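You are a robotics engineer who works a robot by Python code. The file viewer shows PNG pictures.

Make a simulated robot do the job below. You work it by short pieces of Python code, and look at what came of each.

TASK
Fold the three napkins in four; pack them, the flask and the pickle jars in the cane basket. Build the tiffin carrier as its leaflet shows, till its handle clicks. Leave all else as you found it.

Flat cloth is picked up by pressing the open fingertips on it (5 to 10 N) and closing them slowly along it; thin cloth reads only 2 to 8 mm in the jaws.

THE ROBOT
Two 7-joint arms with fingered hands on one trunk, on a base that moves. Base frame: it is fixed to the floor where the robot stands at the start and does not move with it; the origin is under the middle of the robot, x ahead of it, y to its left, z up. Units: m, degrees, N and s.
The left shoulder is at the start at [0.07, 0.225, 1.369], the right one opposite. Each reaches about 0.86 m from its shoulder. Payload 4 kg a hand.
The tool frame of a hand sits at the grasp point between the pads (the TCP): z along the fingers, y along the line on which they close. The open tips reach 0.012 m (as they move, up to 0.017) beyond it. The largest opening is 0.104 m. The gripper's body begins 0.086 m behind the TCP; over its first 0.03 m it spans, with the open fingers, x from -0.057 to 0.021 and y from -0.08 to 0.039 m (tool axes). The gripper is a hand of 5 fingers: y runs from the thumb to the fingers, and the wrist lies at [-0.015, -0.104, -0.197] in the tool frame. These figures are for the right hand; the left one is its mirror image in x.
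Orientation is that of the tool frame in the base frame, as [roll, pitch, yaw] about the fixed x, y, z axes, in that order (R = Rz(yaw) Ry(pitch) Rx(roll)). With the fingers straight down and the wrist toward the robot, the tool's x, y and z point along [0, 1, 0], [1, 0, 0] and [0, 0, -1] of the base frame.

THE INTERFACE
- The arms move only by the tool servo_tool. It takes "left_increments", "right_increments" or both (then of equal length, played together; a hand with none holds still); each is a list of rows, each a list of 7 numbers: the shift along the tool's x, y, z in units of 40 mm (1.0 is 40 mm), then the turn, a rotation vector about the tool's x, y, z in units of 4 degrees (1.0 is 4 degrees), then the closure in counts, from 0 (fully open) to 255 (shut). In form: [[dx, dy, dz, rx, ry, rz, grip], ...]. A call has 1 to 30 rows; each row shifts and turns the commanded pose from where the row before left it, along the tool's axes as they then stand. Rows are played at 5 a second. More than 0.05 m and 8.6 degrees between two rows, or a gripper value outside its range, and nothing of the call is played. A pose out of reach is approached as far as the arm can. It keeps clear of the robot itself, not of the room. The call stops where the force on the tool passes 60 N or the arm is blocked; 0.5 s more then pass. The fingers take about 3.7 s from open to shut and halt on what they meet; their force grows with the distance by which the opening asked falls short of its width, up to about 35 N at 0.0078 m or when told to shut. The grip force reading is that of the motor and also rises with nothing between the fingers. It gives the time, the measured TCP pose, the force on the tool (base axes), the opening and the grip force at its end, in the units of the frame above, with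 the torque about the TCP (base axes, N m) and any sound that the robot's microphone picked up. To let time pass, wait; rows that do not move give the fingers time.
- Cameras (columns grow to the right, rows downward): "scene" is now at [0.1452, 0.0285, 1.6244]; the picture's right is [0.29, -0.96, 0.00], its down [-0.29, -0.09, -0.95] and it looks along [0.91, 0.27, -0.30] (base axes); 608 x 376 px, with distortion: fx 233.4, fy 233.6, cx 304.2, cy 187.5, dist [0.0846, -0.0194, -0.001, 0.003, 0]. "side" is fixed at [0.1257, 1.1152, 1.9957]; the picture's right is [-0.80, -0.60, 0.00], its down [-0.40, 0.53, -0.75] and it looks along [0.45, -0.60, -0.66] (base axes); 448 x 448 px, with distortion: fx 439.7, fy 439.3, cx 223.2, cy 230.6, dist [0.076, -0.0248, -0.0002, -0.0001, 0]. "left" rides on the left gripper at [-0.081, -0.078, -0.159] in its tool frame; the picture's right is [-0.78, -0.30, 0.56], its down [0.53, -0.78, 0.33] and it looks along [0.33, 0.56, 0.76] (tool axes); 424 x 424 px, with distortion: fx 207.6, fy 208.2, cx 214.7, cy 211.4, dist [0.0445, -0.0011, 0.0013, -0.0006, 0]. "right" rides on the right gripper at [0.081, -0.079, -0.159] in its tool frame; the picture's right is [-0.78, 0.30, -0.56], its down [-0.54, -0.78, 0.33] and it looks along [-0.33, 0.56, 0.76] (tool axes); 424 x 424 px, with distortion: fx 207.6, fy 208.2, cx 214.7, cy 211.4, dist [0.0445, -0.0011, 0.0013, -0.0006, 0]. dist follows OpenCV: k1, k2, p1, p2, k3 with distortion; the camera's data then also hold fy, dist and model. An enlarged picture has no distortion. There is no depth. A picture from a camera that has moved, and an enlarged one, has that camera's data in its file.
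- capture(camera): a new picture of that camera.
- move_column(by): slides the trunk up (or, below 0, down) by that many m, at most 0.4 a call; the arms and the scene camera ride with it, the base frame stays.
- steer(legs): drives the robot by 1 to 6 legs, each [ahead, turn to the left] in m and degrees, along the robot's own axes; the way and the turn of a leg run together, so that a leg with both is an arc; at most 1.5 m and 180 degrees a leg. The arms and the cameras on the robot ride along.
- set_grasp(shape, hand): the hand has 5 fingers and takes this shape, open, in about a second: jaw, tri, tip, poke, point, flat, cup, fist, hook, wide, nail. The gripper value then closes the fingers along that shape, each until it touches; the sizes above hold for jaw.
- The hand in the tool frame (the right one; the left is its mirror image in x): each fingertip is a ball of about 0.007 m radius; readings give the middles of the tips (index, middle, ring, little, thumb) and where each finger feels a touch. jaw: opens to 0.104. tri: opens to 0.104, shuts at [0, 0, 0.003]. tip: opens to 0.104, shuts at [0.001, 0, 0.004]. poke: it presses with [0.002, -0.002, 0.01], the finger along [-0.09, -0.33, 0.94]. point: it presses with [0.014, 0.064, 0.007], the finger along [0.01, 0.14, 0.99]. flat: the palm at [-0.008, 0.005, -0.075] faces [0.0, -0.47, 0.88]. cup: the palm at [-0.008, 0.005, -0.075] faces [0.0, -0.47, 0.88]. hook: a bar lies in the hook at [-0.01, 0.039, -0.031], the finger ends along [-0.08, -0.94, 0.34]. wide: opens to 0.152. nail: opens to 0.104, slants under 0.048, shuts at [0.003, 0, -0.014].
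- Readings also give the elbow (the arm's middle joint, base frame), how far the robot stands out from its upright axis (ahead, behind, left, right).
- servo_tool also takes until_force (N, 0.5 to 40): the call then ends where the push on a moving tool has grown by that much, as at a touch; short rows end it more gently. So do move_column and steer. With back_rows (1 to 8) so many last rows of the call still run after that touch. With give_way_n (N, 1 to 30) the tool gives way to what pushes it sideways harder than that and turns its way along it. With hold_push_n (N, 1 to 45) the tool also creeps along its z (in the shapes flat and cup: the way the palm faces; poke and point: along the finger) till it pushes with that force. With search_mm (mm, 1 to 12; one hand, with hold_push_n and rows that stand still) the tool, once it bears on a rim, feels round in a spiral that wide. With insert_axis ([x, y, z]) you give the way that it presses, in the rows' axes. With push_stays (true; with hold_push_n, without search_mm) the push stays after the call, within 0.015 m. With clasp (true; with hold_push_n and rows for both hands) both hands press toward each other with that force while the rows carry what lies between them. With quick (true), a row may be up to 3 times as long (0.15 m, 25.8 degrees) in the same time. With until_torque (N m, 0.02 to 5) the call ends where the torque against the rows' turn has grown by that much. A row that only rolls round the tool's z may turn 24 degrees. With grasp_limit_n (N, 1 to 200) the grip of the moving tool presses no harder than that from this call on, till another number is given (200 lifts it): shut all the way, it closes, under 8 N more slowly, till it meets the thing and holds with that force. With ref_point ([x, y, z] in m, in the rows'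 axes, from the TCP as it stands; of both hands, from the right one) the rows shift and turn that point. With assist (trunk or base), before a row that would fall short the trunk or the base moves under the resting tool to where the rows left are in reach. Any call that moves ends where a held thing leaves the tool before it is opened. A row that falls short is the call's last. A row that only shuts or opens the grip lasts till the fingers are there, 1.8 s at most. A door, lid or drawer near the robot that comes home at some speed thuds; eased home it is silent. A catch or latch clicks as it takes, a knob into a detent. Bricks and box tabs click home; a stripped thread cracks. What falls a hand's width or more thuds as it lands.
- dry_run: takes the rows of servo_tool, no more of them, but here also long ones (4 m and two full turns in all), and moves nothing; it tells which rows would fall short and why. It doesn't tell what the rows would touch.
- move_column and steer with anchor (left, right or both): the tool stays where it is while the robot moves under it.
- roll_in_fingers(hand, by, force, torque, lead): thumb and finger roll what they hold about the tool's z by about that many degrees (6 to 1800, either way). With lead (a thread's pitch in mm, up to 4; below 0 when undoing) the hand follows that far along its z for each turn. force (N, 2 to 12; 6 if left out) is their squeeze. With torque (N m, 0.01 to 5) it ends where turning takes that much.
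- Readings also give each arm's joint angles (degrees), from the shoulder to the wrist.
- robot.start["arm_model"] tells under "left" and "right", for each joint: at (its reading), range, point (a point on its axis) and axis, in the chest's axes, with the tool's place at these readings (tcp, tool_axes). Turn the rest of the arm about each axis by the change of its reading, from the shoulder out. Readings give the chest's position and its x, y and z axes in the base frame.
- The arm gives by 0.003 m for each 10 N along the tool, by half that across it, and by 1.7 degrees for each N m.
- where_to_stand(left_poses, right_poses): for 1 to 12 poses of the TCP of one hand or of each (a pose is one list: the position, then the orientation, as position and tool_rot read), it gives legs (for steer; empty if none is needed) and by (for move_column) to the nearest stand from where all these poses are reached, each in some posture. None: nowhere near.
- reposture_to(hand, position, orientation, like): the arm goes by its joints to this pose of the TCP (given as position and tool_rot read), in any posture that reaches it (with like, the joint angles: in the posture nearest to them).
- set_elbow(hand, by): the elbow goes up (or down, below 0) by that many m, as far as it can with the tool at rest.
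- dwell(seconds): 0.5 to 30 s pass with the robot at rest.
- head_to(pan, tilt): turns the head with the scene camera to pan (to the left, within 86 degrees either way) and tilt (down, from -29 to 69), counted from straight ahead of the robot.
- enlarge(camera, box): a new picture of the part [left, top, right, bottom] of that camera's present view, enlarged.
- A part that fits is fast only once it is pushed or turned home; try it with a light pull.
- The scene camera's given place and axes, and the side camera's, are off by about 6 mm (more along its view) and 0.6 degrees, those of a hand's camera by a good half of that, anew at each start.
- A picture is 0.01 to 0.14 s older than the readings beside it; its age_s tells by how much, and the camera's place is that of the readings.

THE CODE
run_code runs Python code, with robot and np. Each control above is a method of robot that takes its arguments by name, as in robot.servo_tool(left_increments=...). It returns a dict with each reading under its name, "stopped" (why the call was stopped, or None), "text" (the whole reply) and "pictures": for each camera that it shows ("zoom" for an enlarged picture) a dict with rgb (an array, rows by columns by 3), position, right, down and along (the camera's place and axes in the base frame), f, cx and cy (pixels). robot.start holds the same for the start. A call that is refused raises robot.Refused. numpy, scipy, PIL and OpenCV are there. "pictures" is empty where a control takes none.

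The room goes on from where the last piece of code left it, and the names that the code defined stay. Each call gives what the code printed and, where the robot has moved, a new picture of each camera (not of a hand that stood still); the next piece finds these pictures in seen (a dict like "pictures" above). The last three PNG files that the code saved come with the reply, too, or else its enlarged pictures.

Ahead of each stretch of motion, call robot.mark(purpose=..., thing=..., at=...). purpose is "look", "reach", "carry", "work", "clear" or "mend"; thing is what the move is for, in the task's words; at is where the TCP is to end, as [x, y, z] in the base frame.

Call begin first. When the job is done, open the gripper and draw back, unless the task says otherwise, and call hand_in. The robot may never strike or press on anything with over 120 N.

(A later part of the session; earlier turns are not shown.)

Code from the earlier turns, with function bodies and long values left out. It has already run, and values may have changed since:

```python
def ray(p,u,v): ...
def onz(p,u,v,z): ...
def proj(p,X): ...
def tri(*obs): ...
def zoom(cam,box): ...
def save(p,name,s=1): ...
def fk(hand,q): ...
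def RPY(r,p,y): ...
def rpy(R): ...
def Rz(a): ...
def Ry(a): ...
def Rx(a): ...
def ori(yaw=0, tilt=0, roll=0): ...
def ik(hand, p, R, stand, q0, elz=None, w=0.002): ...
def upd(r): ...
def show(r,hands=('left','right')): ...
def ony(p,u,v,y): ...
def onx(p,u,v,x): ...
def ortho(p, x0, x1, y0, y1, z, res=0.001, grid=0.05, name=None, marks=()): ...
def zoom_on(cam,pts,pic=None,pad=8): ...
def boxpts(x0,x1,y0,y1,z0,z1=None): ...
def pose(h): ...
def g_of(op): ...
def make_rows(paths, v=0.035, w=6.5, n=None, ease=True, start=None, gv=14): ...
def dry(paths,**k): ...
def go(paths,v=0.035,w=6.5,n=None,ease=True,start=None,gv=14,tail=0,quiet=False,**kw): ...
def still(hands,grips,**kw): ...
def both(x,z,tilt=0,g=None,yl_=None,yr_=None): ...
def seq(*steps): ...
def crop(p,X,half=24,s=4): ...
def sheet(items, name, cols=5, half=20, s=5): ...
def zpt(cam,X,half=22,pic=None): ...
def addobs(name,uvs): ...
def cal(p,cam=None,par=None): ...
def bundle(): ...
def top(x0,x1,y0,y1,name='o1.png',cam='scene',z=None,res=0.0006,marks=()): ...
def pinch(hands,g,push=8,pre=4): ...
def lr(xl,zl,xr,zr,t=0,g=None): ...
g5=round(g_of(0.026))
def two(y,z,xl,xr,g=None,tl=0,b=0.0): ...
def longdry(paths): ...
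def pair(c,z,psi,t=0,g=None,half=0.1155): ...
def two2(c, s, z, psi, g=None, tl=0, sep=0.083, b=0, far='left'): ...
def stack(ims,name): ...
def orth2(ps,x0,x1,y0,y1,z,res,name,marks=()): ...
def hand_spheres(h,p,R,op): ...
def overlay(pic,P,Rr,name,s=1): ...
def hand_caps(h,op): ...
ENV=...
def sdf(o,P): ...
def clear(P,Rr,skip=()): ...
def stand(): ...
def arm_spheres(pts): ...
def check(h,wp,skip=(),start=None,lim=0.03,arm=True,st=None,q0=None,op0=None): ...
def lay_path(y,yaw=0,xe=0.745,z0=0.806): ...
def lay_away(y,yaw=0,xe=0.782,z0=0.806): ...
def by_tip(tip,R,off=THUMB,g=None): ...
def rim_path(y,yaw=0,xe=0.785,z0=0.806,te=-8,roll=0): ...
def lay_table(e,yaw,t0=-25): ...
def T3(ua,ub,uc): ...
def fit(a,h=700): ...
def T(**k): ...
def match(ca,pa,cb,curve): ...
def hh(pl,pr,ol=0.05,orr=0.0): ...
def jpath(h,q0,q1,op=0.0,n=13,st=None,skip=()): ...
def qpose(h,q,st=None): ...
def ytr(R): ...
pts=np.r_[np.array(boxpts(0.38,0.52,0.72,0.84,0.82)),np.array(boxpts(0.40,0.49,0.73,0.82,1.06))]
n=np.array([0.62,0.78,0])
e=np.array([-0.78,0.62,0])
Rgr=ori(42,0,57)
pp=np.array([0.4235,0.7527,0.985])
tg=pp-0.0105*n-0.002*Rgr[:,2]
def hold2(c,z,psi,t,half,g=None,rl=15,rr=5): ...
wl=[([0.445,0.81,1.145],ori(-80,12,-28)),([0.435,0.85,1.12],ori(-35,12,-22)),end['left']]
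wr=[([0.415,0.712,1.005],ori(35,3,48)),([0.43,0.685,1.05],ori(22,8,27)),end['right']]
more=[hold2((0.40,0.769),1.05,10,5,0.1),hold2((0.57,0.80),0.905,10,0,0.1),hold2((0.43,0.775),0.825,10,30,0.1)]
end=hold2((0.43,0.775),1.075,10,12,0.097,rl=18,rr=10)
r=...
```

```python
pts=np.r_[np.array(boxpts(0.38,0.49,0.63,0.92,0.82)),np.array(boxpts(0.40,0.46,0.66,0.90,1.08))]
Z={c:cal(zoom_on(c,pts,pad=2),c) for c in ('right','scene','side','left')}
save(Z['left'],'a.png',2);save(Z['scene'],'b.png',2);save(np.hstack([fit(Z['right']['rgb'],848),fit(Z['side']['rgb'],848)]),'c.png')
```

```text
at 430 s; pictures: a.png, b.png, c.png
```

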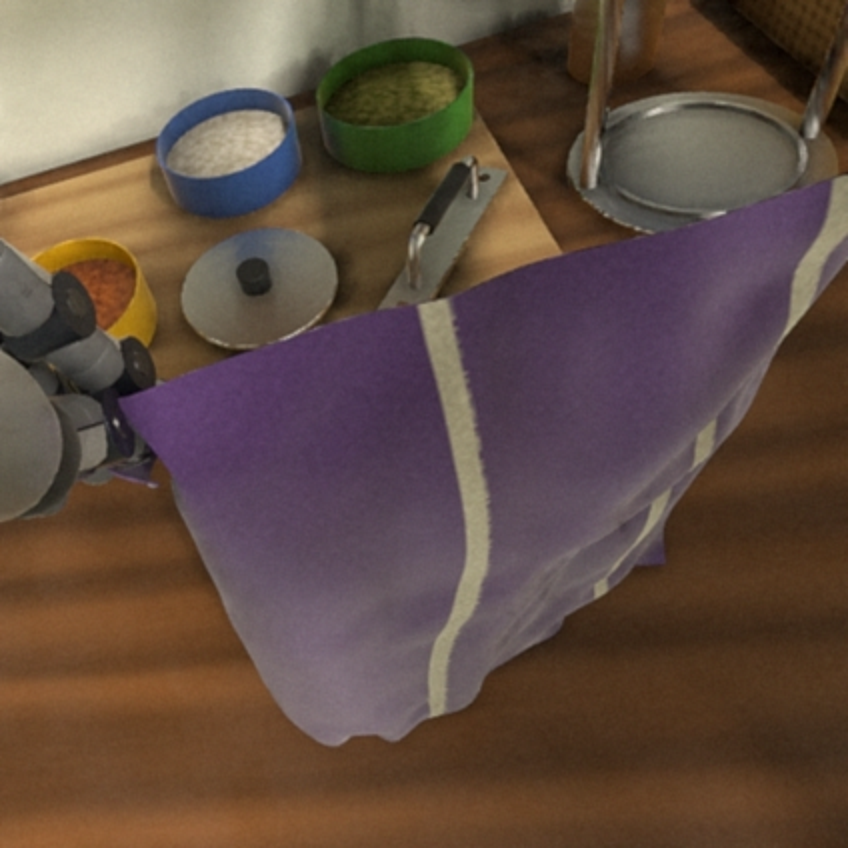

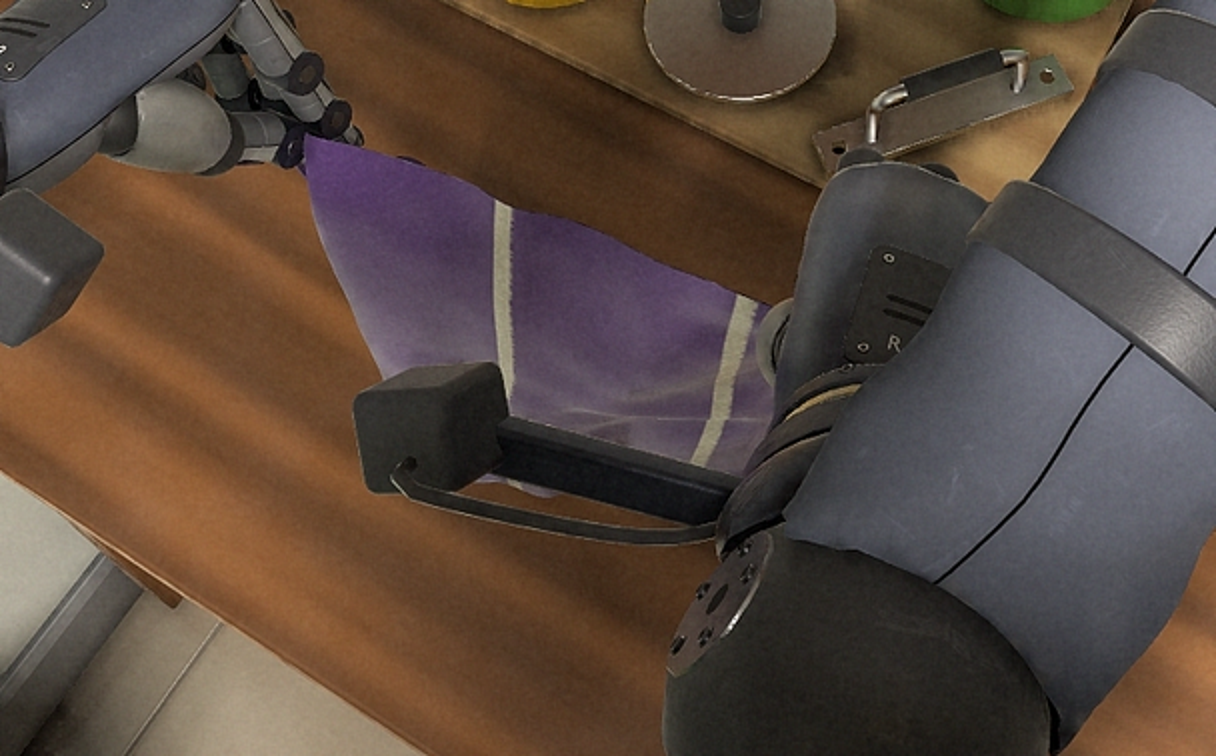

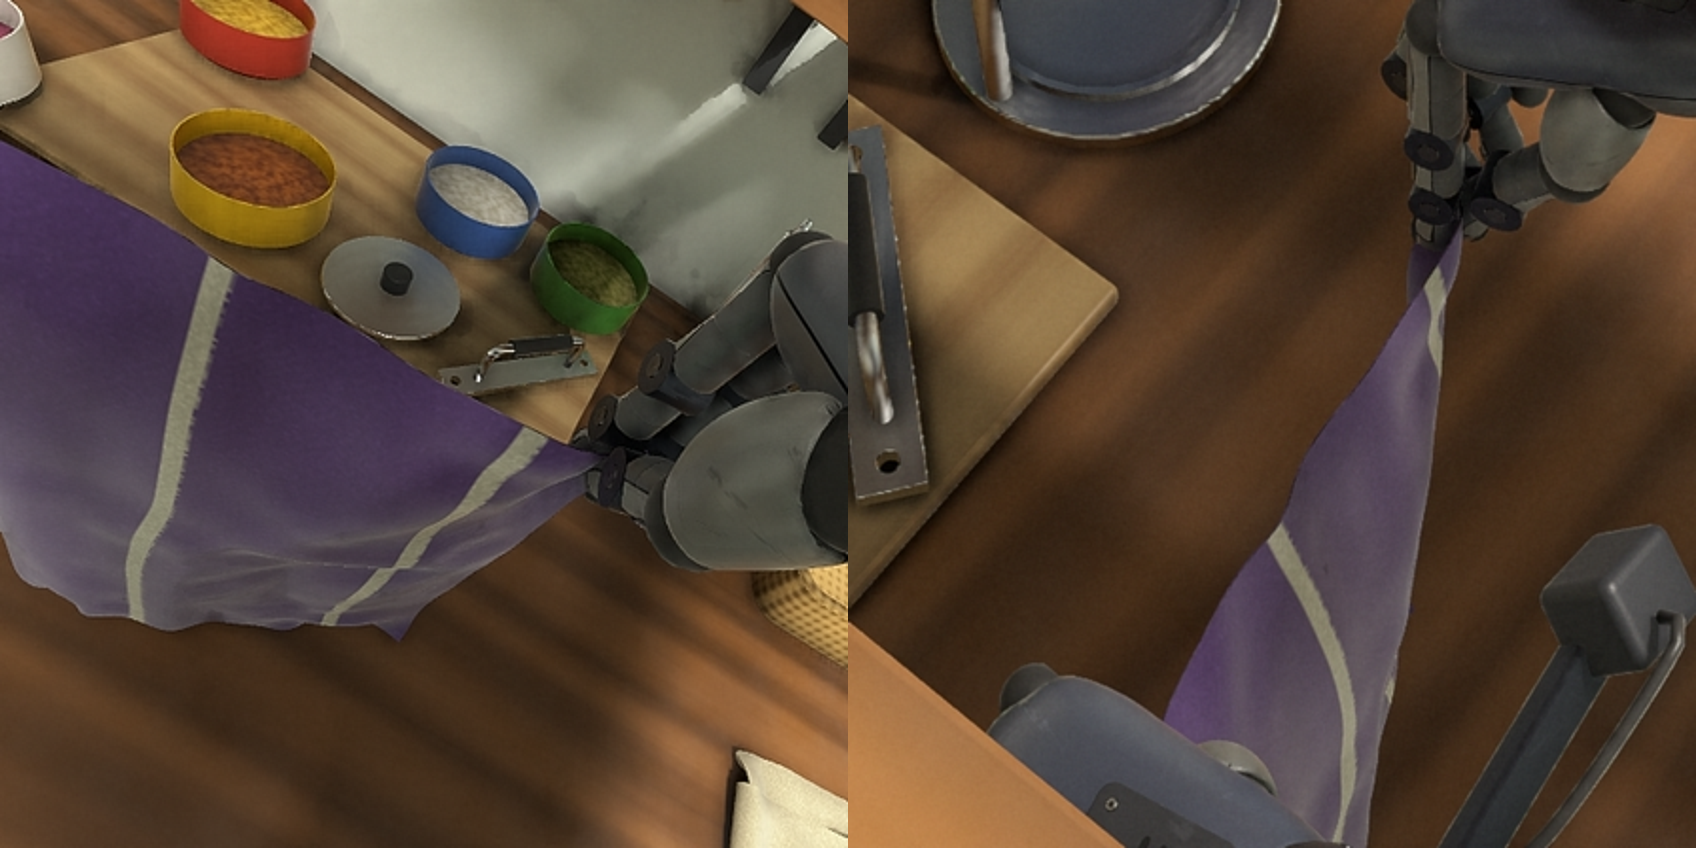

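```python
p,_=pose('left');pts2=np.r_[np.array(boxpts(p[0]-0.03,p[0]+0.03,p[1]-0.04,p[1]+0.03,p[2]-0.03)),np.array(boxpts(p[0]-0.03,p[0]+0.03,p[1]-0.04,p[1]+0.03,p[2]+0.03))]
Z2={c:cal(zoom_on(c,pts2,pad=2),c) for c in ('left','scene')}
def gam(a,g=0.65): return (255*(np.array(a)/255.)**g)
save(gam(Z2['left']['rgb']),'a.png',2);save(gam(Z2['scene']['rgb']),'b.png',2)
rr=robot.capture(camera='right')['pictures']['right'];save(gam(rr['rgb']),'c.png',2)
print('apex',tri((Z['left'],120/2,399/2),(Z['scene'],305/2,134/2)),'S1',T(left=(435,302),scene=(503,203),right=(222,265)),'S2',T(left=(437,715),right=(136,620)),'D2',T(left=(665,563),right=(402,640)))
print('fold bottom',T(left=(335,745),right=(30,585)))
```

```text
apex (array([0.4103, 0.8657, 1.0955]), [0.0004, 0.0004]) S1 (array([0.4263, 0.7941, 1.0857]), [0.0004, 0.0007, 0.0011]) S2 (array([0.4007, 0.8095, 0.8337]), [0.0002, 0.0002]) D2 (array([0.4587, 0.6914, 0.8164]), [0.0004, 0.0004])
fold bottom (array([0.3913, 0.8548, 0.8401]), [0.0003, 0.0003])
at 430 s; pictures: a.png, b.png, c.png
```

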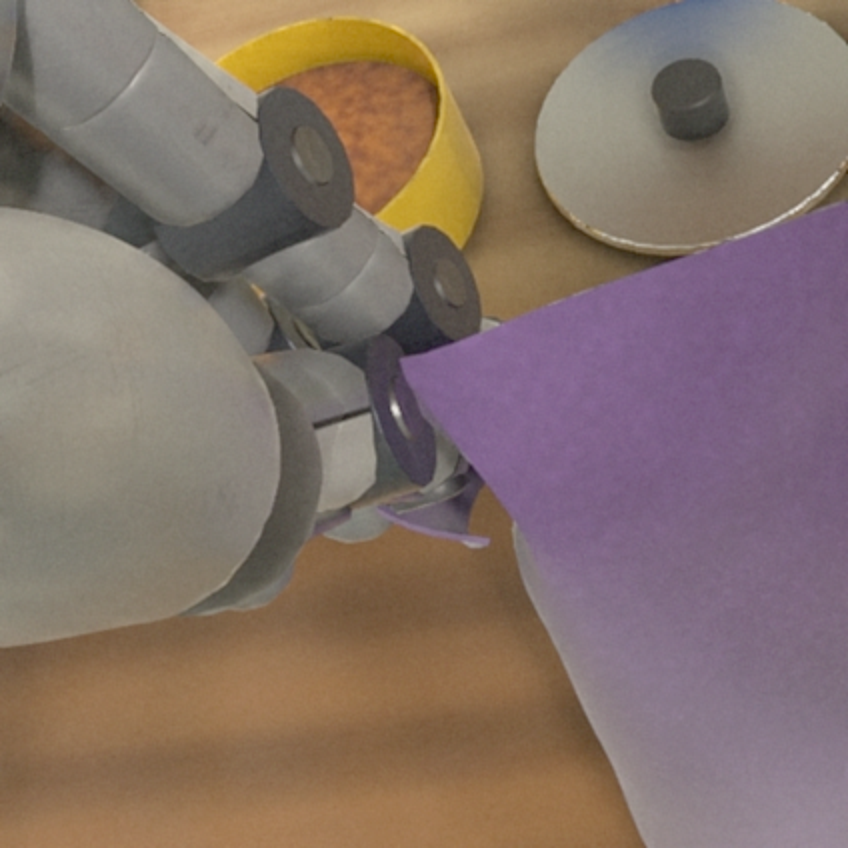

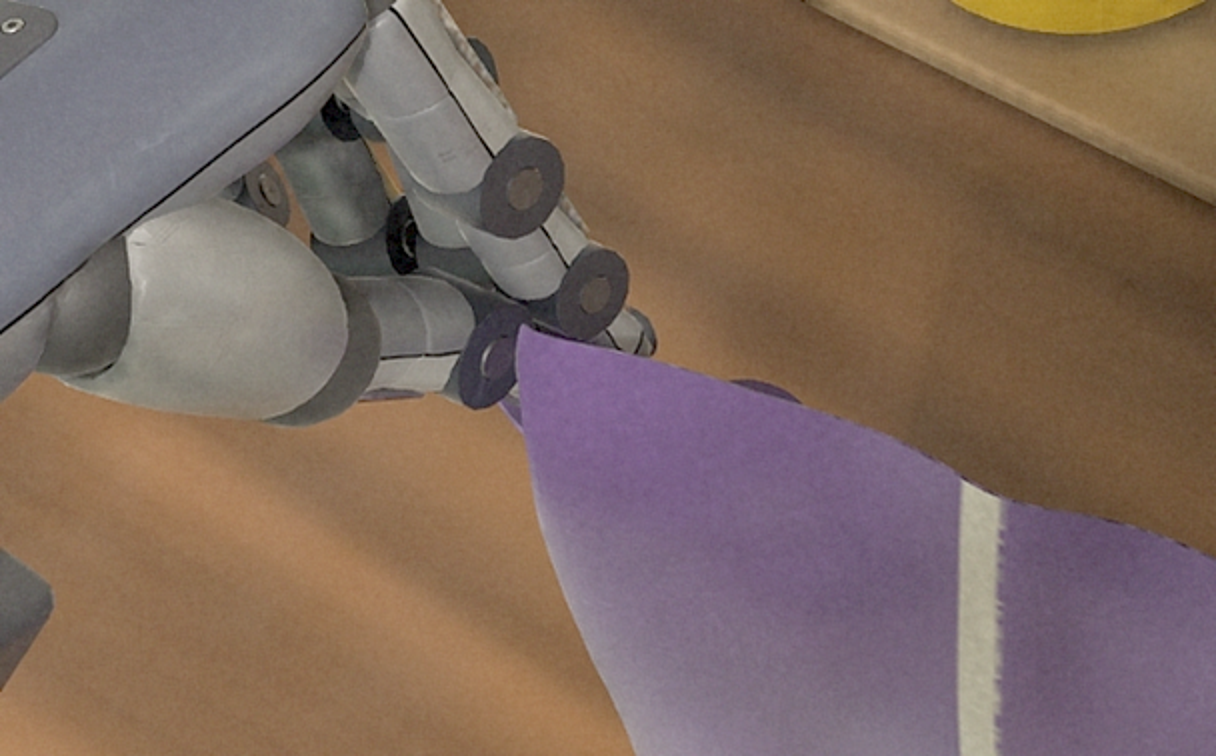

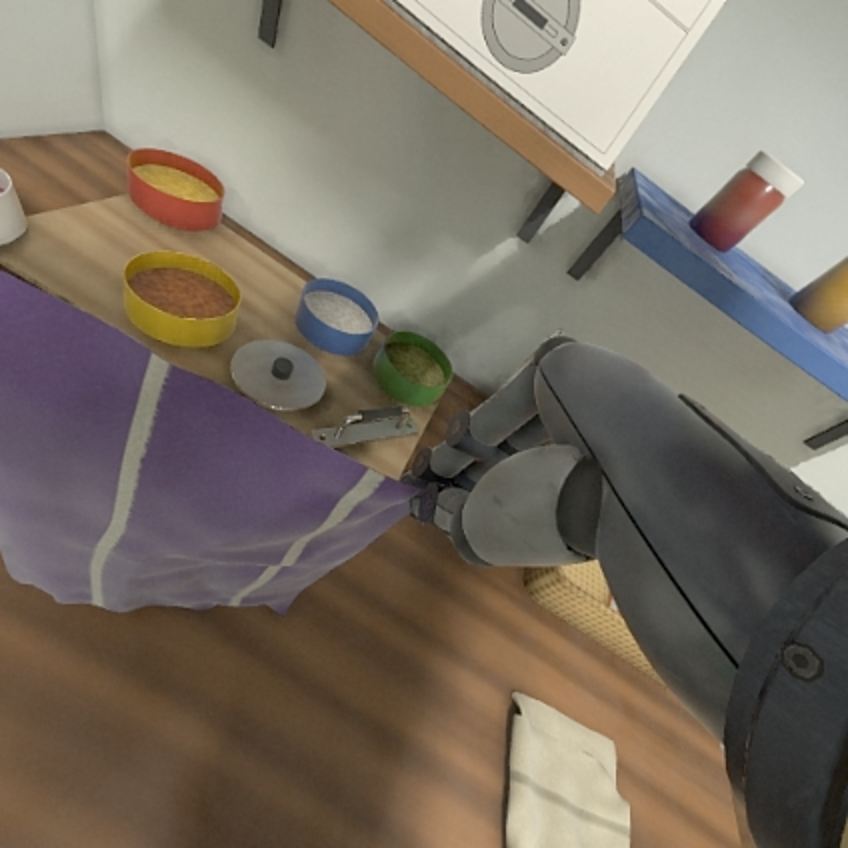

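```python
d10=np.array([-np.sin(np.radians(10)),np.cos(np.radians(10)),0])
pl,_=pose('left');pr,_=pose('right')
wl=[(pl+0.017*d10,ori(14,12,-5))];wr=[(pr,ori(10,12,16))]
print(hh(wl[0],wr[0],0))
r=dry({'left':wl,'right':wr},v=0.005,w=3)
if 'every row' in r['text'] and hh(wl[0],wr[0],0)>0.025:
    robot.mark(purpose='mend',thing='purple napkin, to pull its pleat out',at=list(wl[0][0]))
    r=go({'left':wl,'right':wr},v=0.005,w=3,tail=3);print(r['left_fingertips'],r['right_fingertips'])
    Z={c:cal(zoom_on(c,pts,pad=2),c) for c in ('scene','left')}
    save(Z['left'],'a.png',2);save(Z['scene'],'b.png',2)
```

```text
0.049
7 rows: every row is in reach
left fingertips at the last pose, as now bent (base frame): [[0.419, 0.881, 1.072], [0.411, 0.901, 1.07], [0.404, 0.913, 1.072], [0.4, 0.929, 1.084], [0.413, 0.89, 1.074]]
right fingertips at the last pose, as now bent (base frame): [[0.45, 0.688, 1.073], [0.452, 0.67, 1.068], [0.451, 0.653, 1.067], [0.453, 0.636, 1.076], [0.446, 0.679, 1.073]]
t 431.9 stopped: None | base [0.1346, 0.5383, 29.1] chest z 1.3697
  left [0.4111, 0.8876, 1.0753] [168.1, 4.9, 104.0] F [0.7, -1.6, 1.0] M [-0.05, 0.22, 0.0] open 0.0 gf 34.9 q [66.7, 68.7, -97.7, 142.0, 12.9, -58.3, 82.4] el [0.047, 1.092, 1.312]
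  right [0.4469, 0.6795, 1.0747] [167.8, -15.7, 100.1] F [0.1, 3.0, -0.1] M [-0.09, 0.21, 0.16] open 0.0 gf 35.1 q [85.8, 6.5, -122.5, 140.2, 31.7, -115.4, 163.4] el [0.601, 0.519, 1.335]
  * left_mean force [1.26, -2.34, 0.49]
  * right_mean force [0.14, 2.94, 0.35]
  * left joints allow a turn about the tool's z of [40.0, -90.0]
  * right joints allow a turn about the tool's z of [0.0, -10.0]
  * stops so far 2
[[-0.0075, 0.0053, 0.0055], [0.0129, 0.0025, 0.005], [0.027, -0.0009, 0.0009], [0.0426, 0.0022, -0.012], [0.0018, 0.0033, 0.0014]] [[0.0058, 0.0044, 0.0047], [-0.0114, 0.0038, 0.0058], [-0.0271, 0.0002, -0.0004], [-0.0416, 0.0012, -0.0133], [-0.0015, -0.0014, 0.0023]]
at 432 s; pictures: scene, right, left, side, a.png, b.png
```

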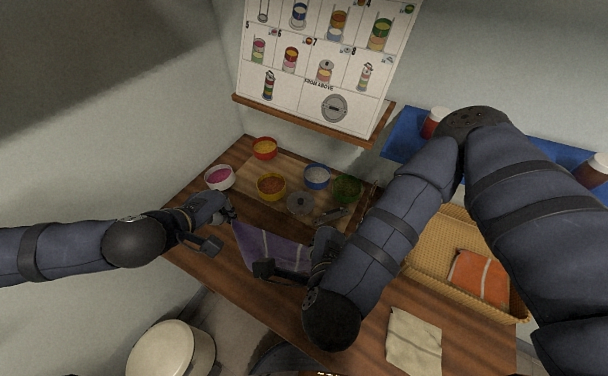

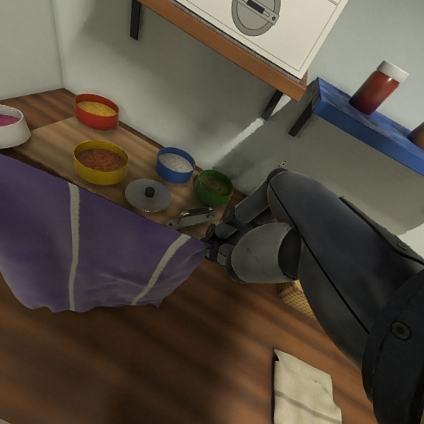

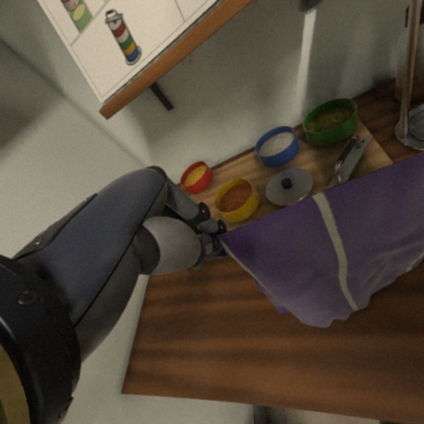

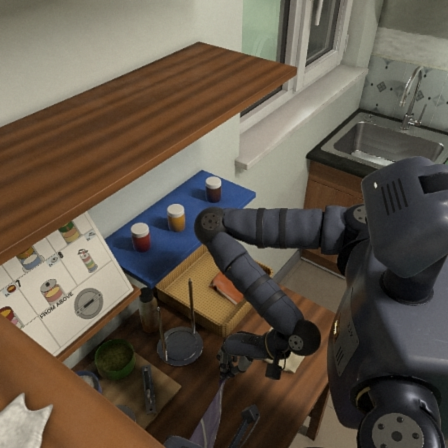

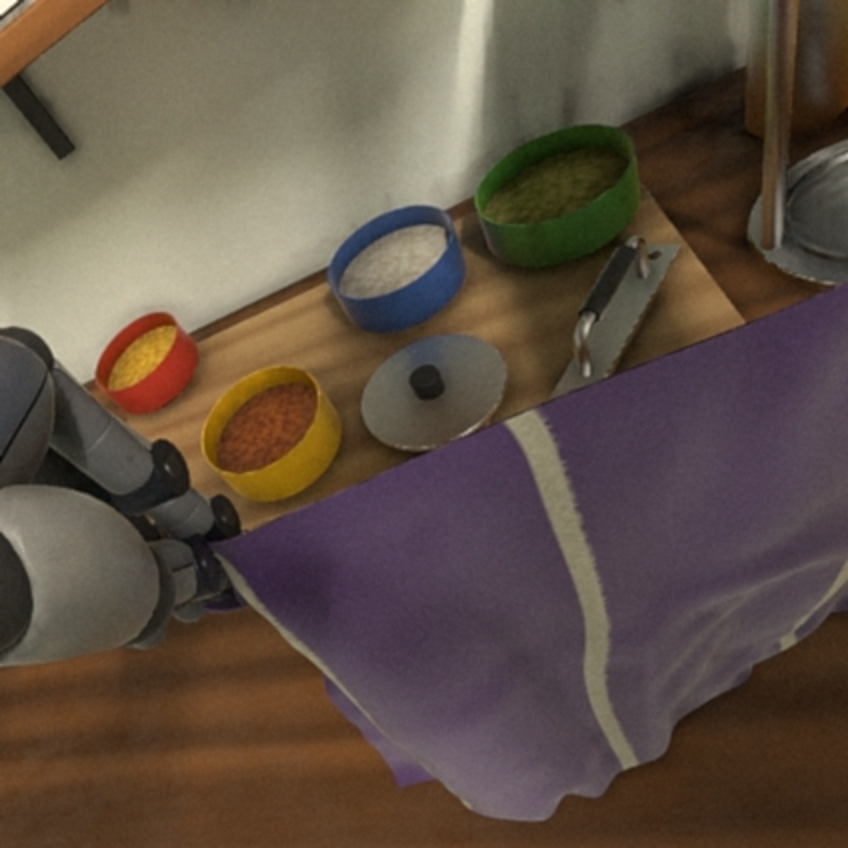

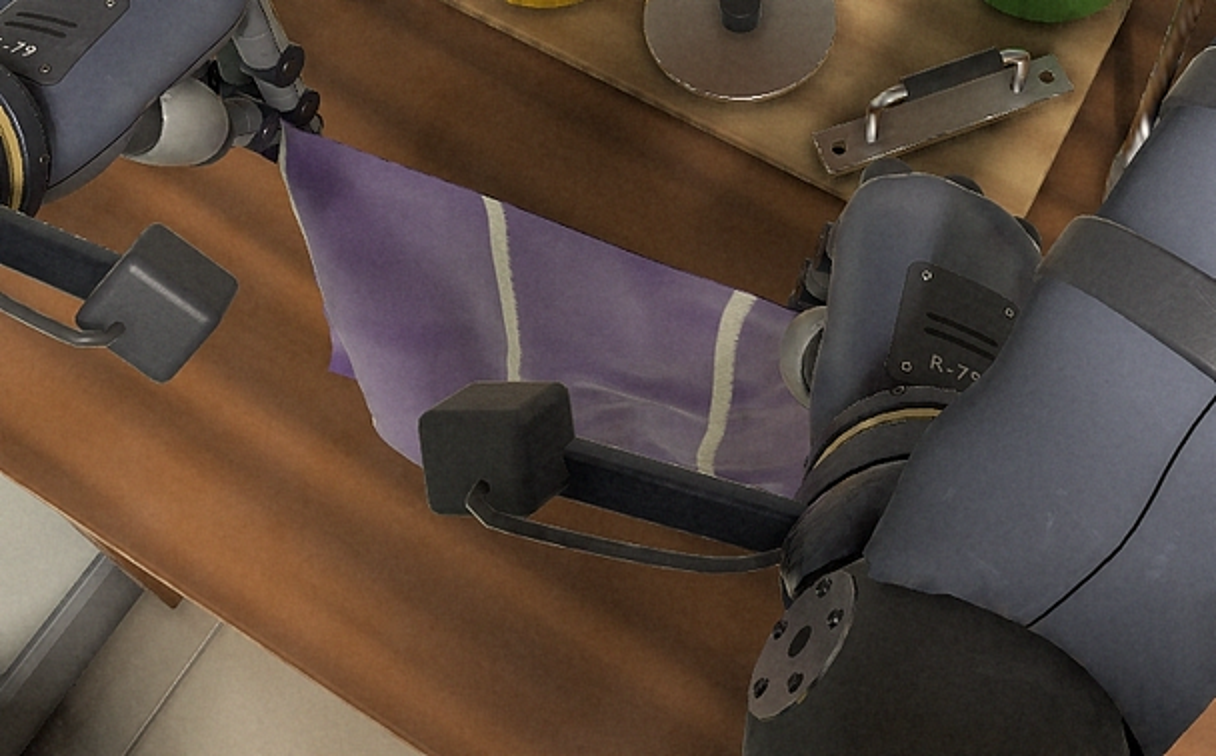

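```python
Z['right']=cal(zoom_on('right',pts,pad=2),'right');save(Z['right'],'a.png',2)
print('C2',T(left=(400,785),scene=(330,373)),'stripe1 end',T(left=(466,803),scene=(374,420)))
pl,_=pose('left');pr,_=pose('right');print(np.linalg.norm(pl-pr))
```

```text
C2 (array([0.4005, 0.9112, 0.8487]), [0.0022, 0.0022]) stripe1 end (array([0.3926, 0.8816, 0.8408]), [0.0007, 0.0007])
0.21115778460667742
at 433 s; pictures: a.png
```

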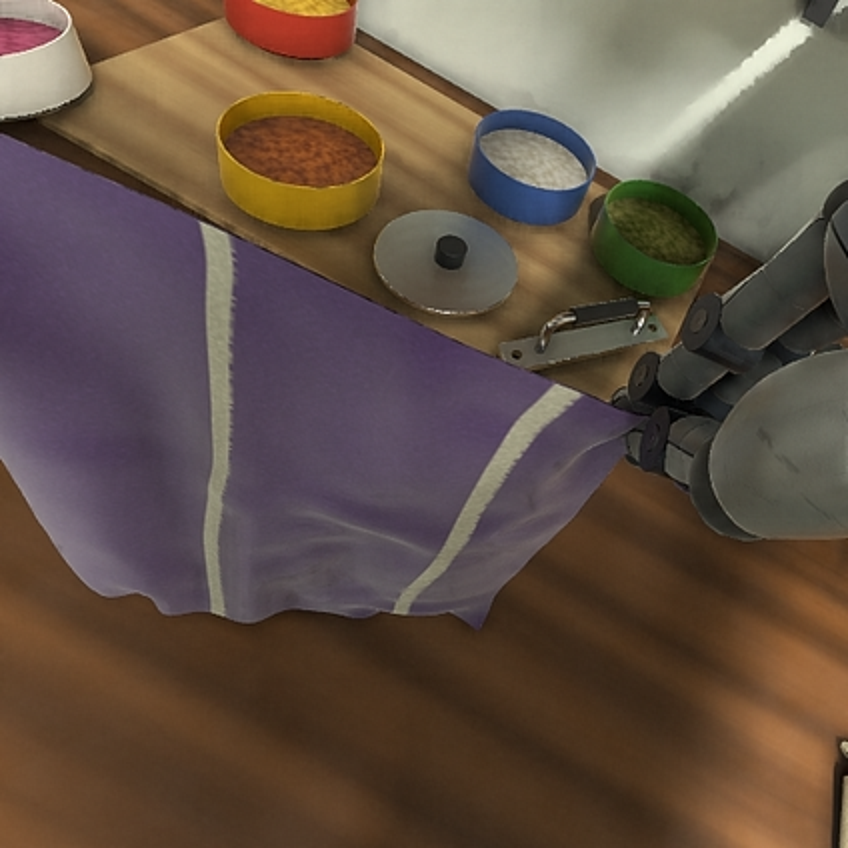

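```python
def hold3(c,s,z,psi,t,half=0.104,g=None,rl=8,rr=12,dz=0.015):
    a=np.radians(psi);n=np.array([np.cos(a),np.sin(a)]);d=np.array([-np.sin(a),np.cos(a)]);c=np.array(c)+s*n
    return {'left':([*(c+half*d),z-dz],ori(psi,t,-rl),g),'right':([*(c-half*d),z],ori(psi,t,rr),g)}
c0=np.array([0.429,0.7835])
Ws=[hold3(c0,0.022,1.047,10,14,dz=0.012),hold3(c0,0.07,1.008,10,17),hold3(c0,0.12,0.966,10,18),hold3(c0,0.155,0.925,10,18),hold3(c0,0.172,0.895,10,18)]
paths={h:[w[h] for w in Ws] for h in('left','right')}
ENV['handle']=('b',[0.625,0.675,0.8],[0.75,0.785,0.85]);ENV['lid']=('c',[0.68,0.86],0.058,0.8,0.845)
print([hh(w['left'],w['right'],0) for w in Ws]);check('left',paths['left'],lim=0.06);check('right',paths['right'],lim=0.06)
r=dry(paths,v=0.02)
if 'every row' in r['text']:
    robot.mark(purpose='work',thing='purple napkin, first fold',at=list(Ws[-1]['right'][0]))
    r=go(paths,v=0.02,tail=1);print(r['left_fingertips'][4],r['right_fingertips'][4])
    _=top(0.33,0.66,0.60,0.98)
```

```text
[0.049, 0.047, 0.047, 0.047, 0.047]
{'lid': (0.051, [0.58, 0.916, 0.88])} ik miss 0.0 q [ 49.  38. -93.  85. -13. -28.  97.]
{'handle': (0.033, [0.616, 0.711, 0.895])} ik miss 0.0 q [  78.   10. -142.   99.   13.  -81.  159.]
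16 rows: every row is in reach
left fingertips at the last pose, as now bent (base frame): [[0.588, 0.909, 0.879], [0.581, 0.928, 0.875], [0.575, 0.942, 0.876], [0.571, 0.958, 0.887], [0.584, 0.918, 0.881]]
right fingertips at the last pose, as now bent (base frame): [[0.619, 0.72, 0.893], [0.622, 0.703, 0.889], [0.62, 0.685, 0.889], [0.621, 0.668, 0.898], [0.615, 0.711, 0.892]]
t 437.0 stopped: None | base [0.1346, 0.5383, 29.1] chest z 1.3693
  left [0.5803, 0.9161, 0.8803] [161.9, 8.1, 100.3] F [-1.5, -1.6, 0.6] M [0.01, -0.1, 0.1] open 0.0 gf 34.9 q [49.3, 37.9, -93.1, 85.3, -12.9, -28.0, 97.1] el [0.172, 1.033, 1.191]
  right [0.6152, 0.7114, 0.8941] [162.3, -12.1, 99.9] F [-0.5, 3.0, -0.4] M [-0.29, 0.04, 0.14] open 0.0 gf 34.6 q [62.8, 22.3, -120.5, 98.8, -0.1, -83.5, 139.3] el [0.596, 0.415, 1.218]
  * left joints allow a turn about the tool's z of [310.0, -180.0]
  * right joints allow a turn about the tool's z of [120.0, -100.0]
  * stops so far 2
[0.0018, 0.0033, 0.0014] [-0.0015, -0.0014, 0.0023]
at 437 s; pictures: scene, right, left, side, o1.png
```

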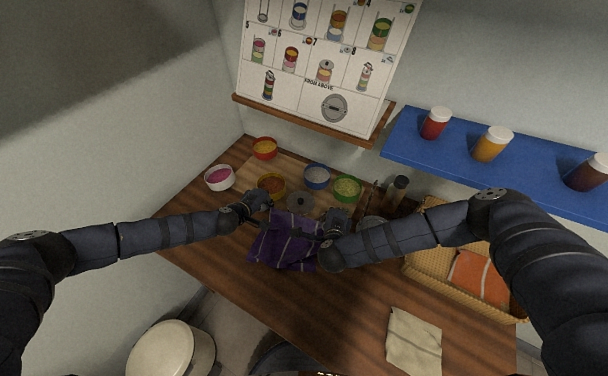

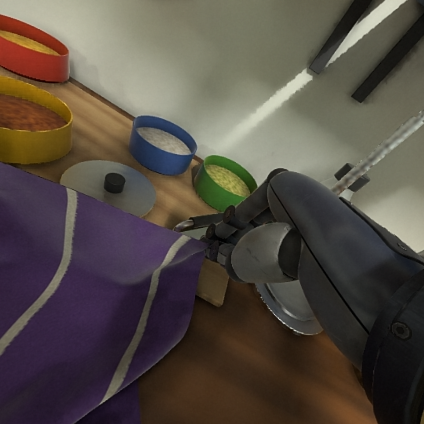

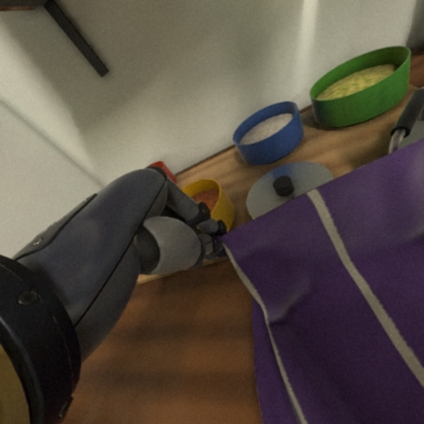

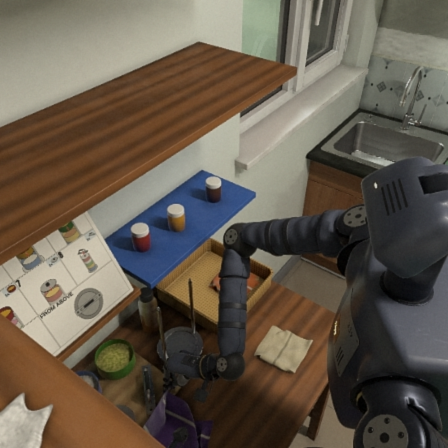

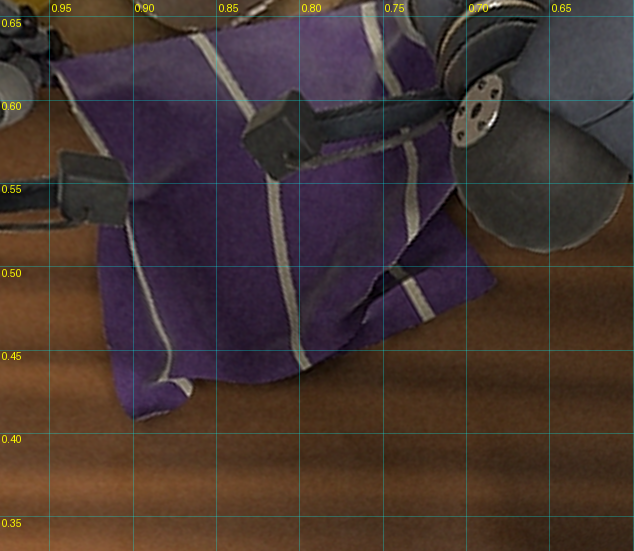

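```python
pts=np.r_[np.array(boxpts(0.39,0.62,0.65,0.95,0.8))]
Z={c:cal(zoom_on(c,pts,pad=2),c) for c in ('right','scene','side','left')}
save(gam(Z['scene']['rgb']),'a.png',2);save(np.hstack([fit(gam(Z['left']['rgb']),848),fit(gam(Z['right']['rgb']),848)]),'b.png');save(gam(Z['side']['rgb']),'c.png',2)
```

```text
at 440 s; pictures: a.png, b.png, c.png
```

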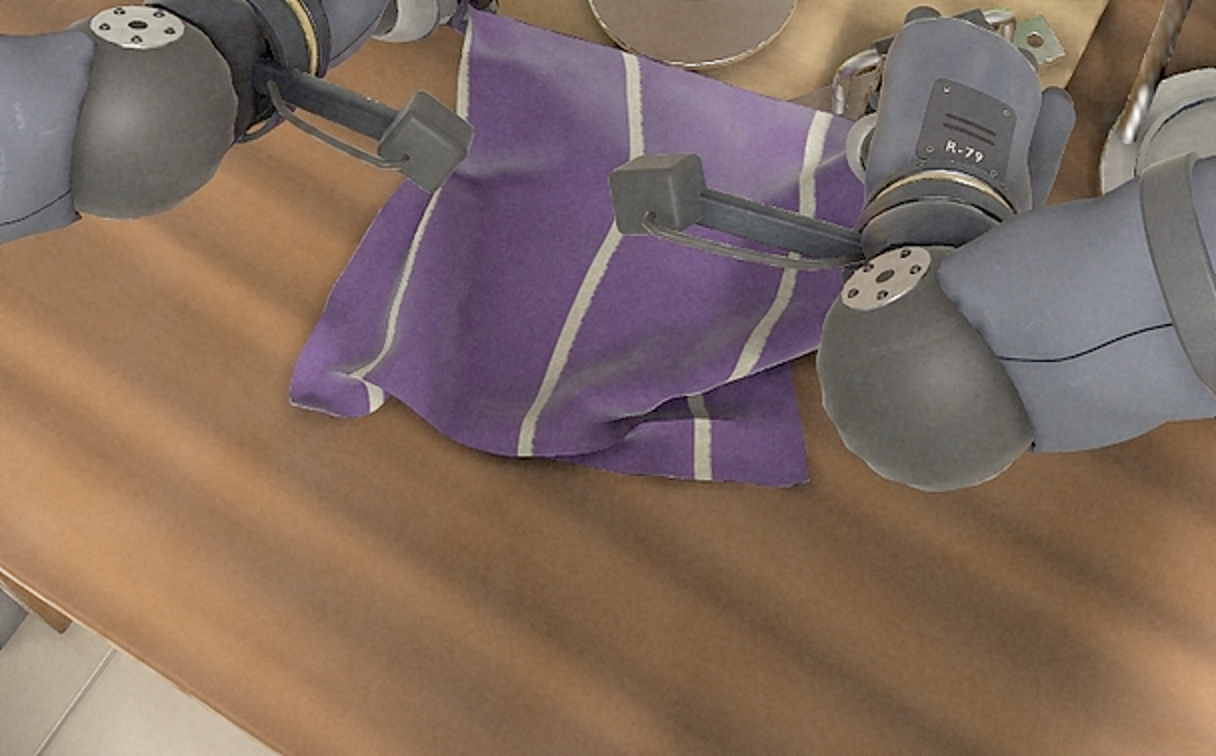

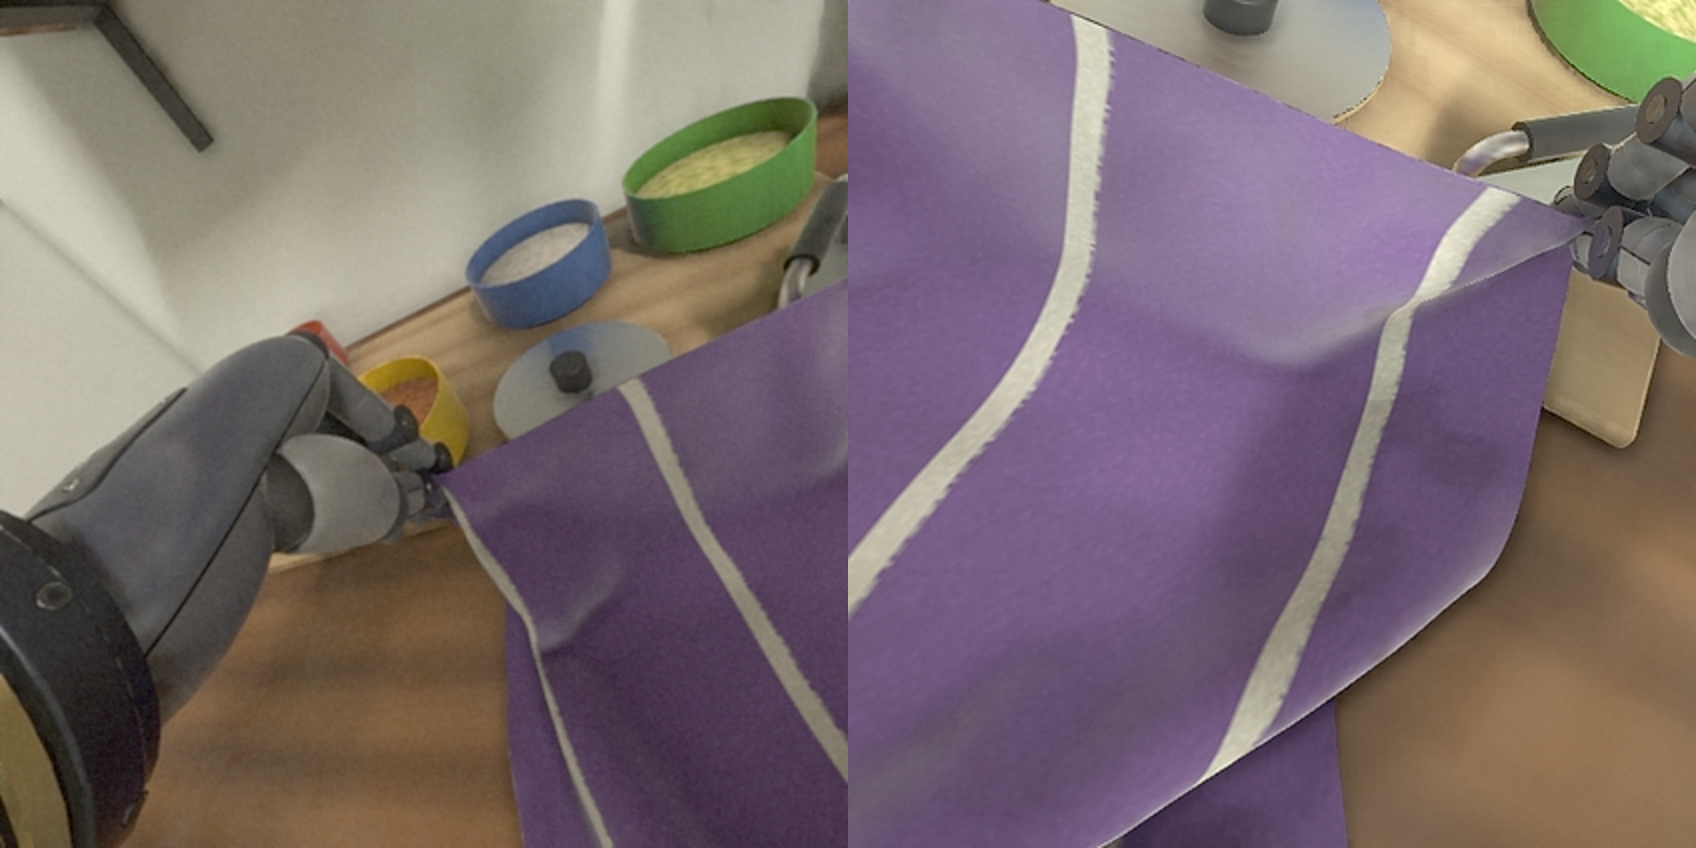

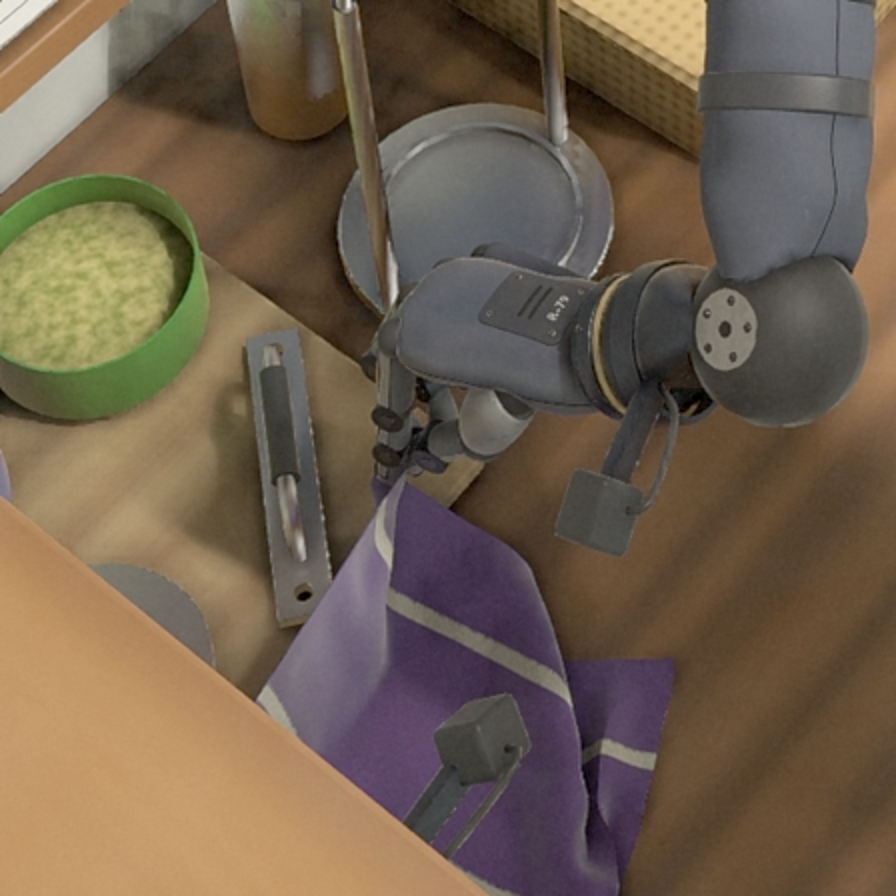

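```python
ENV['tyel']=('c',[0.69,1.01],0.06,0.8,0.865);ENV['twhite']=('c',[0.62,1.22],0.06,0.8,0.865)
def H4(x,y,z,psi,t,yl=0,yr=0,rl=8,rr=12,dz=0.018,half=0.104,g=None,tl=None):
    a=np.radians(psi);d=np.array([-np.sin(a),np.cos(a)]);c=np.array([x,y])
    return {'left':([*(c+half*d),z-dz],ori(psi+yl,t if tl is None else tl,-rl),g),'right':([*(c-half*d),z],ori(psi+yr,t,rr),g)}
for x0,y0,yr,rr,t in ((0.345,0.90,10,15,8),(0.345,0.90,20,20,5),(0.36,0.88,10,15,10),(0.36,0.90,0,12,12)):
    Ws=[H4(0.52,0.83,0.99,10,16),H4(0.44,0.87,1.075,6,14,yl=5,yr=yr/2),H4(x0,y0,1.085,3,t,yl=10,yr=yr,rr=rr)]
    Wf=[H4(x0+0.025,y0,1.055,3,t+2,yl=10,yr=yr*0.8,rr=rr),H4(0.44,y0-0.005,1.02,3,14,yl=8),H4(0.52,y0-0.012,0.965,3,18,yl=5),H4(0.575,y0-0.018,0.915,3,18),H4(0.597,y0-0.02,0.895,3,18)]
    paths={h:[w[h] for w in Ws+Wf] for h in('left','right')}
    print(x0,y0,[hh(w['left'],w['right'],0) for w in Ws+Wf]);check('left',paths['left'],lim=0.05);check('right',paths['right'],lim=0.05)
    r=dry(paths,v=0.04)
```

```text
0.345 0.9 [0.049, 0.051, 0.067, 0.061, 0.035, 0.037, 0.047, 0.047]
{'tyel': (0.026, [0.592, 0.984, 0.877])} ik miss 0.0 q [ 52.  39. -91.  72.  -3.  -7.  84.]
{'handle': (0.036, [0.602, 0.776, 0.895])} ik miss 0.0 q [  74.    0. -135.   86.   24.  -84.  155.]
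20 rows: right hand would fall short: row 10 (row 10: the arm would meet the robot's body; short by 0.012 m and 1.0 degrees; another posture of the arm reaches the last pose; with assist the robot looks for a place from which the rows are in reach)
left fingertips at the last pose, as now bent (base frame): [[0.598, 0.975, 0.875], [0.595, 0.996, 0.871], [0.59, 1.01, 0.872], [0.588, 1.026, 0.883], [0.596, 0.986, 0.877]]
right fingertips at the last pose, as now bent (base frame): [[0.607, 0.784, 0.893], [0.609, 0.767, 0.889], [0.604, 0.749, 0.89], [0.602, 0.732, 0.899], [0.603, 0.775, 0.894]]
0.345 0.9 [0.049, 0.063, 0.101, 0.093, 0.035, 0.037, 0.047, 0.047]
{'tyel': (0.026, [0.592, 0.984, 0.877])} ik miss 0.0 q [ 51.  39. -91.  72.  -1.  -7.  82.]
{'handle': (0.036, [0.602, 0.776, 0.895])} ik miss 0.0 q [  69.    4. -128.   86.   18.  -86.  149.]
22 rows: every row is in reach
left fingertips at the last pose, as now bent (base frame): [[0.598, 0.975, 0.875], [0.594, 0.996, 0.871], [0.59, 1.01, 0.872], [0.588, 1.027, 0.883], [0.595, 0.986, 0.877]]
right fingertips at the last pose, as now bent (base frame): [[0.607, 0.784, 0.894], [0.609, 0.767, 0.889], [0.604, 0.749, 0.89], [0.602, 0.733, 0.899], [0.603, 0.776, 0.894]]
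0.36 0.88 [0.049, 0.051, 0.065, 0.059, 0.035, 0.037, 0.047, 0.047]
{'tyel': (0.029, [0.592, 0.964, 0.877])} ik miss 0.0 q [ 52.  39. -93.  74.  -8. -10.  90.]
{'handle': (0.036, [0.602, 0.756, 0.895])} ik miss 0.0 q [  76.    1. -139.   90.   25.  -84.  159.]
19 rows: right hand would fall short: row 10 (row 10: the arm would meet the robot's body; short by 0.018 m and 2.0 degrees; another posture of the arm reaches the last pose; with assist the robot looks for a place from which the rows are in reach)
left fingertips at the last pose, as now bent (base frame): [[0.598, 0.956, 0.875], [0.594, 0.976, 0.872], [0.59, 0.99, 0.873], [0.588, 1.007, 0.884], [0.596, 0.966, 0.878]]
right fingertips at the last pose, as now bent (base frame): [[0.607, 0.764, 0.893], [0.61, 0.747, 0.889], [0.604, 0.729, 0.89], [0.603, 0.712, 0.899], [0.603, 0.755, 0.894]]
0.36 0.9 [0.049, 0.04, 0.034, 0.032, 0.035, 0.037, 0.047, 0.047]
{'tyel': (0.026, [0.592, 0.984, 0.877])} ik miss 0.0 q [ 52.  39. -92.  72.  -6.  -7.  88.]
{'handle': (0.036, [0.602, 0.776, 0.895])} ik miss 0.0 q [  79.   -5. -143.   86.   31.  -80.  162.]
20 rows: every row is in reach
left fingertips at the last pose, as now bent (base frame): [[0.598, 0.975, 0.875], [0.594, 0.996, 0.871], [0.59, 1.01, 0.872], [0.588, 1.027, 0.883], [0.596, 0.986, 0.877]]
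right fingertips at the last pose, as now bent (base frame): [[0.607, 0.784, 0.893], [0.609, 0.767, 0.889], [0.604, 0.749, 0.89], [0.602, 0.733, 0.899], [0.603, 0.776, 0.894]]
at 446 s; pictures: scene, side
```

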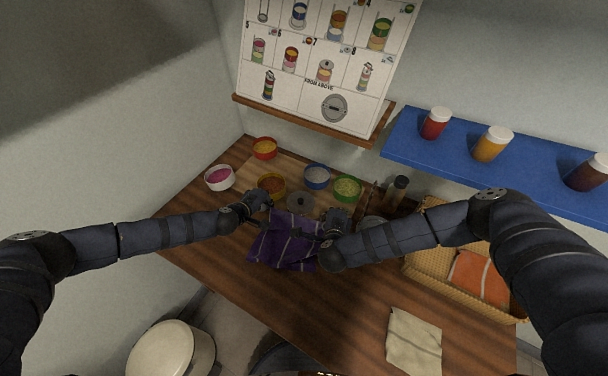

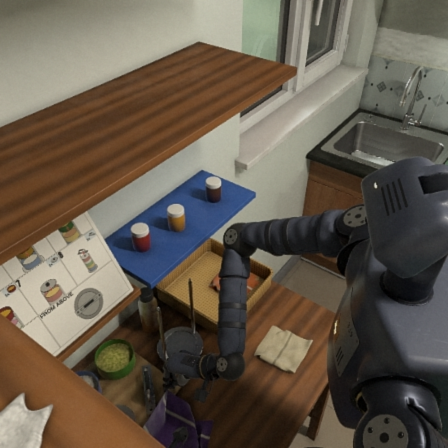

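```python
x0,y0=0.345,0.895
Ws=[H4(0.545,0.82,0.99,10,16),H4(0.465,0.835,1.08,8,14,yl=3,yr=5),H4(0.40,0.875,1.09,5,9,yl=7,yr=14,rr=17),H4(x0,y0,1.085,3,5,yl=10,yr=20,rr=20)]
paths={h:[w[h] for w in Ws] for h in('left','right')}
print([hh(w['left'],w['right'],0) for w in Ws])
r=dry(paths,v=0.03)
if 'every row' in r['text']:
    robot.mark(purpose='mend',thing='purple napkin, to lay it again without the pleat',at=list(Ws[-1]['right'][0]))
    r=go(paths,v=0.03,tail=4);print(r['left_fingertips'][4],r['right_fingertips'][4])
    pts=np.r_[np.array(boxpts(0.29,0.40,0.75,1.04,0.82)),np.array(boxpts(0.32,0.37,0.78,1.01,1.08))]
    Z={c:cal(zoom_on(c,pts,pad=2),c) for c in ('right','scene','left')}
    save(gam(Z['left']['rgb']),'a.png',2);save(gam(Z['scene']['rgb']),'b.png',2);save(gam(Z['right']['rgb']),'c.png',2)
```

```text
[0.049, 0.055, 0.084, 0.101]
15 rows: every row is in reach
left fingertips at the last pose, as now bent (base frame): [[0.347, 0.992, 1.064], [0.34, 1.012, 1.061], [0.333, 1.025, 1.063], [0.331, 1.042, 1.074], [0.343, 1.002, 1.067]]
right fingertips at the last pose, as now bent (base frame): [[0.351, 0.8, 1.083], [0.359, 0.785, 1.076], [0.36, 0.767, 1.076], [0.368, 0.751, 1.083], [0.35, 0.791, 1.084]]
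t 452.8 stopped: None | base [0.1346, 0.5383, 29.1] chest z 1.3686
  left [0.3394, 0.9995, 1.0676] [174.9, 8.0, 102.6] F [0.7, -1.8, 0.3] M [-0.13, 0.06, -0.04] open 0.0 gf 34.8 q [81.8, 92.5, -108.4, 131.6, 49.4, -30.8, 43.9] el [-0.074, 1.059, 1.362]
  right [0.3498, 0.791, 1.0858] [174.9, -20.0, 113.1] F [-1.5, 2.3, -0.3] M [0.0, -0.08, 0.06] open 0.0 gf 34.9 q [68.5, -1.8, -103.1, 128.0, 22.1, -111.8, 135.2] el [0.555, 0.552, 1.244]
  * left_mean force [0.67, -1.89, 0.14]
  * right_mean force [-1.45, 2.47, -0.32]
  * left joints allow a turn about the tool's z of [0.0, -130.0]
  * right joints allow a turn about the tool's z of [30.0, -250.0]
  * stops so far 2
[0.0018, 0.0033, 0.0014] [-0.0011, 0.001, 0.0008]
at 453 s; pictures: scene, right, left, side, a.png, b.png, c.png
```

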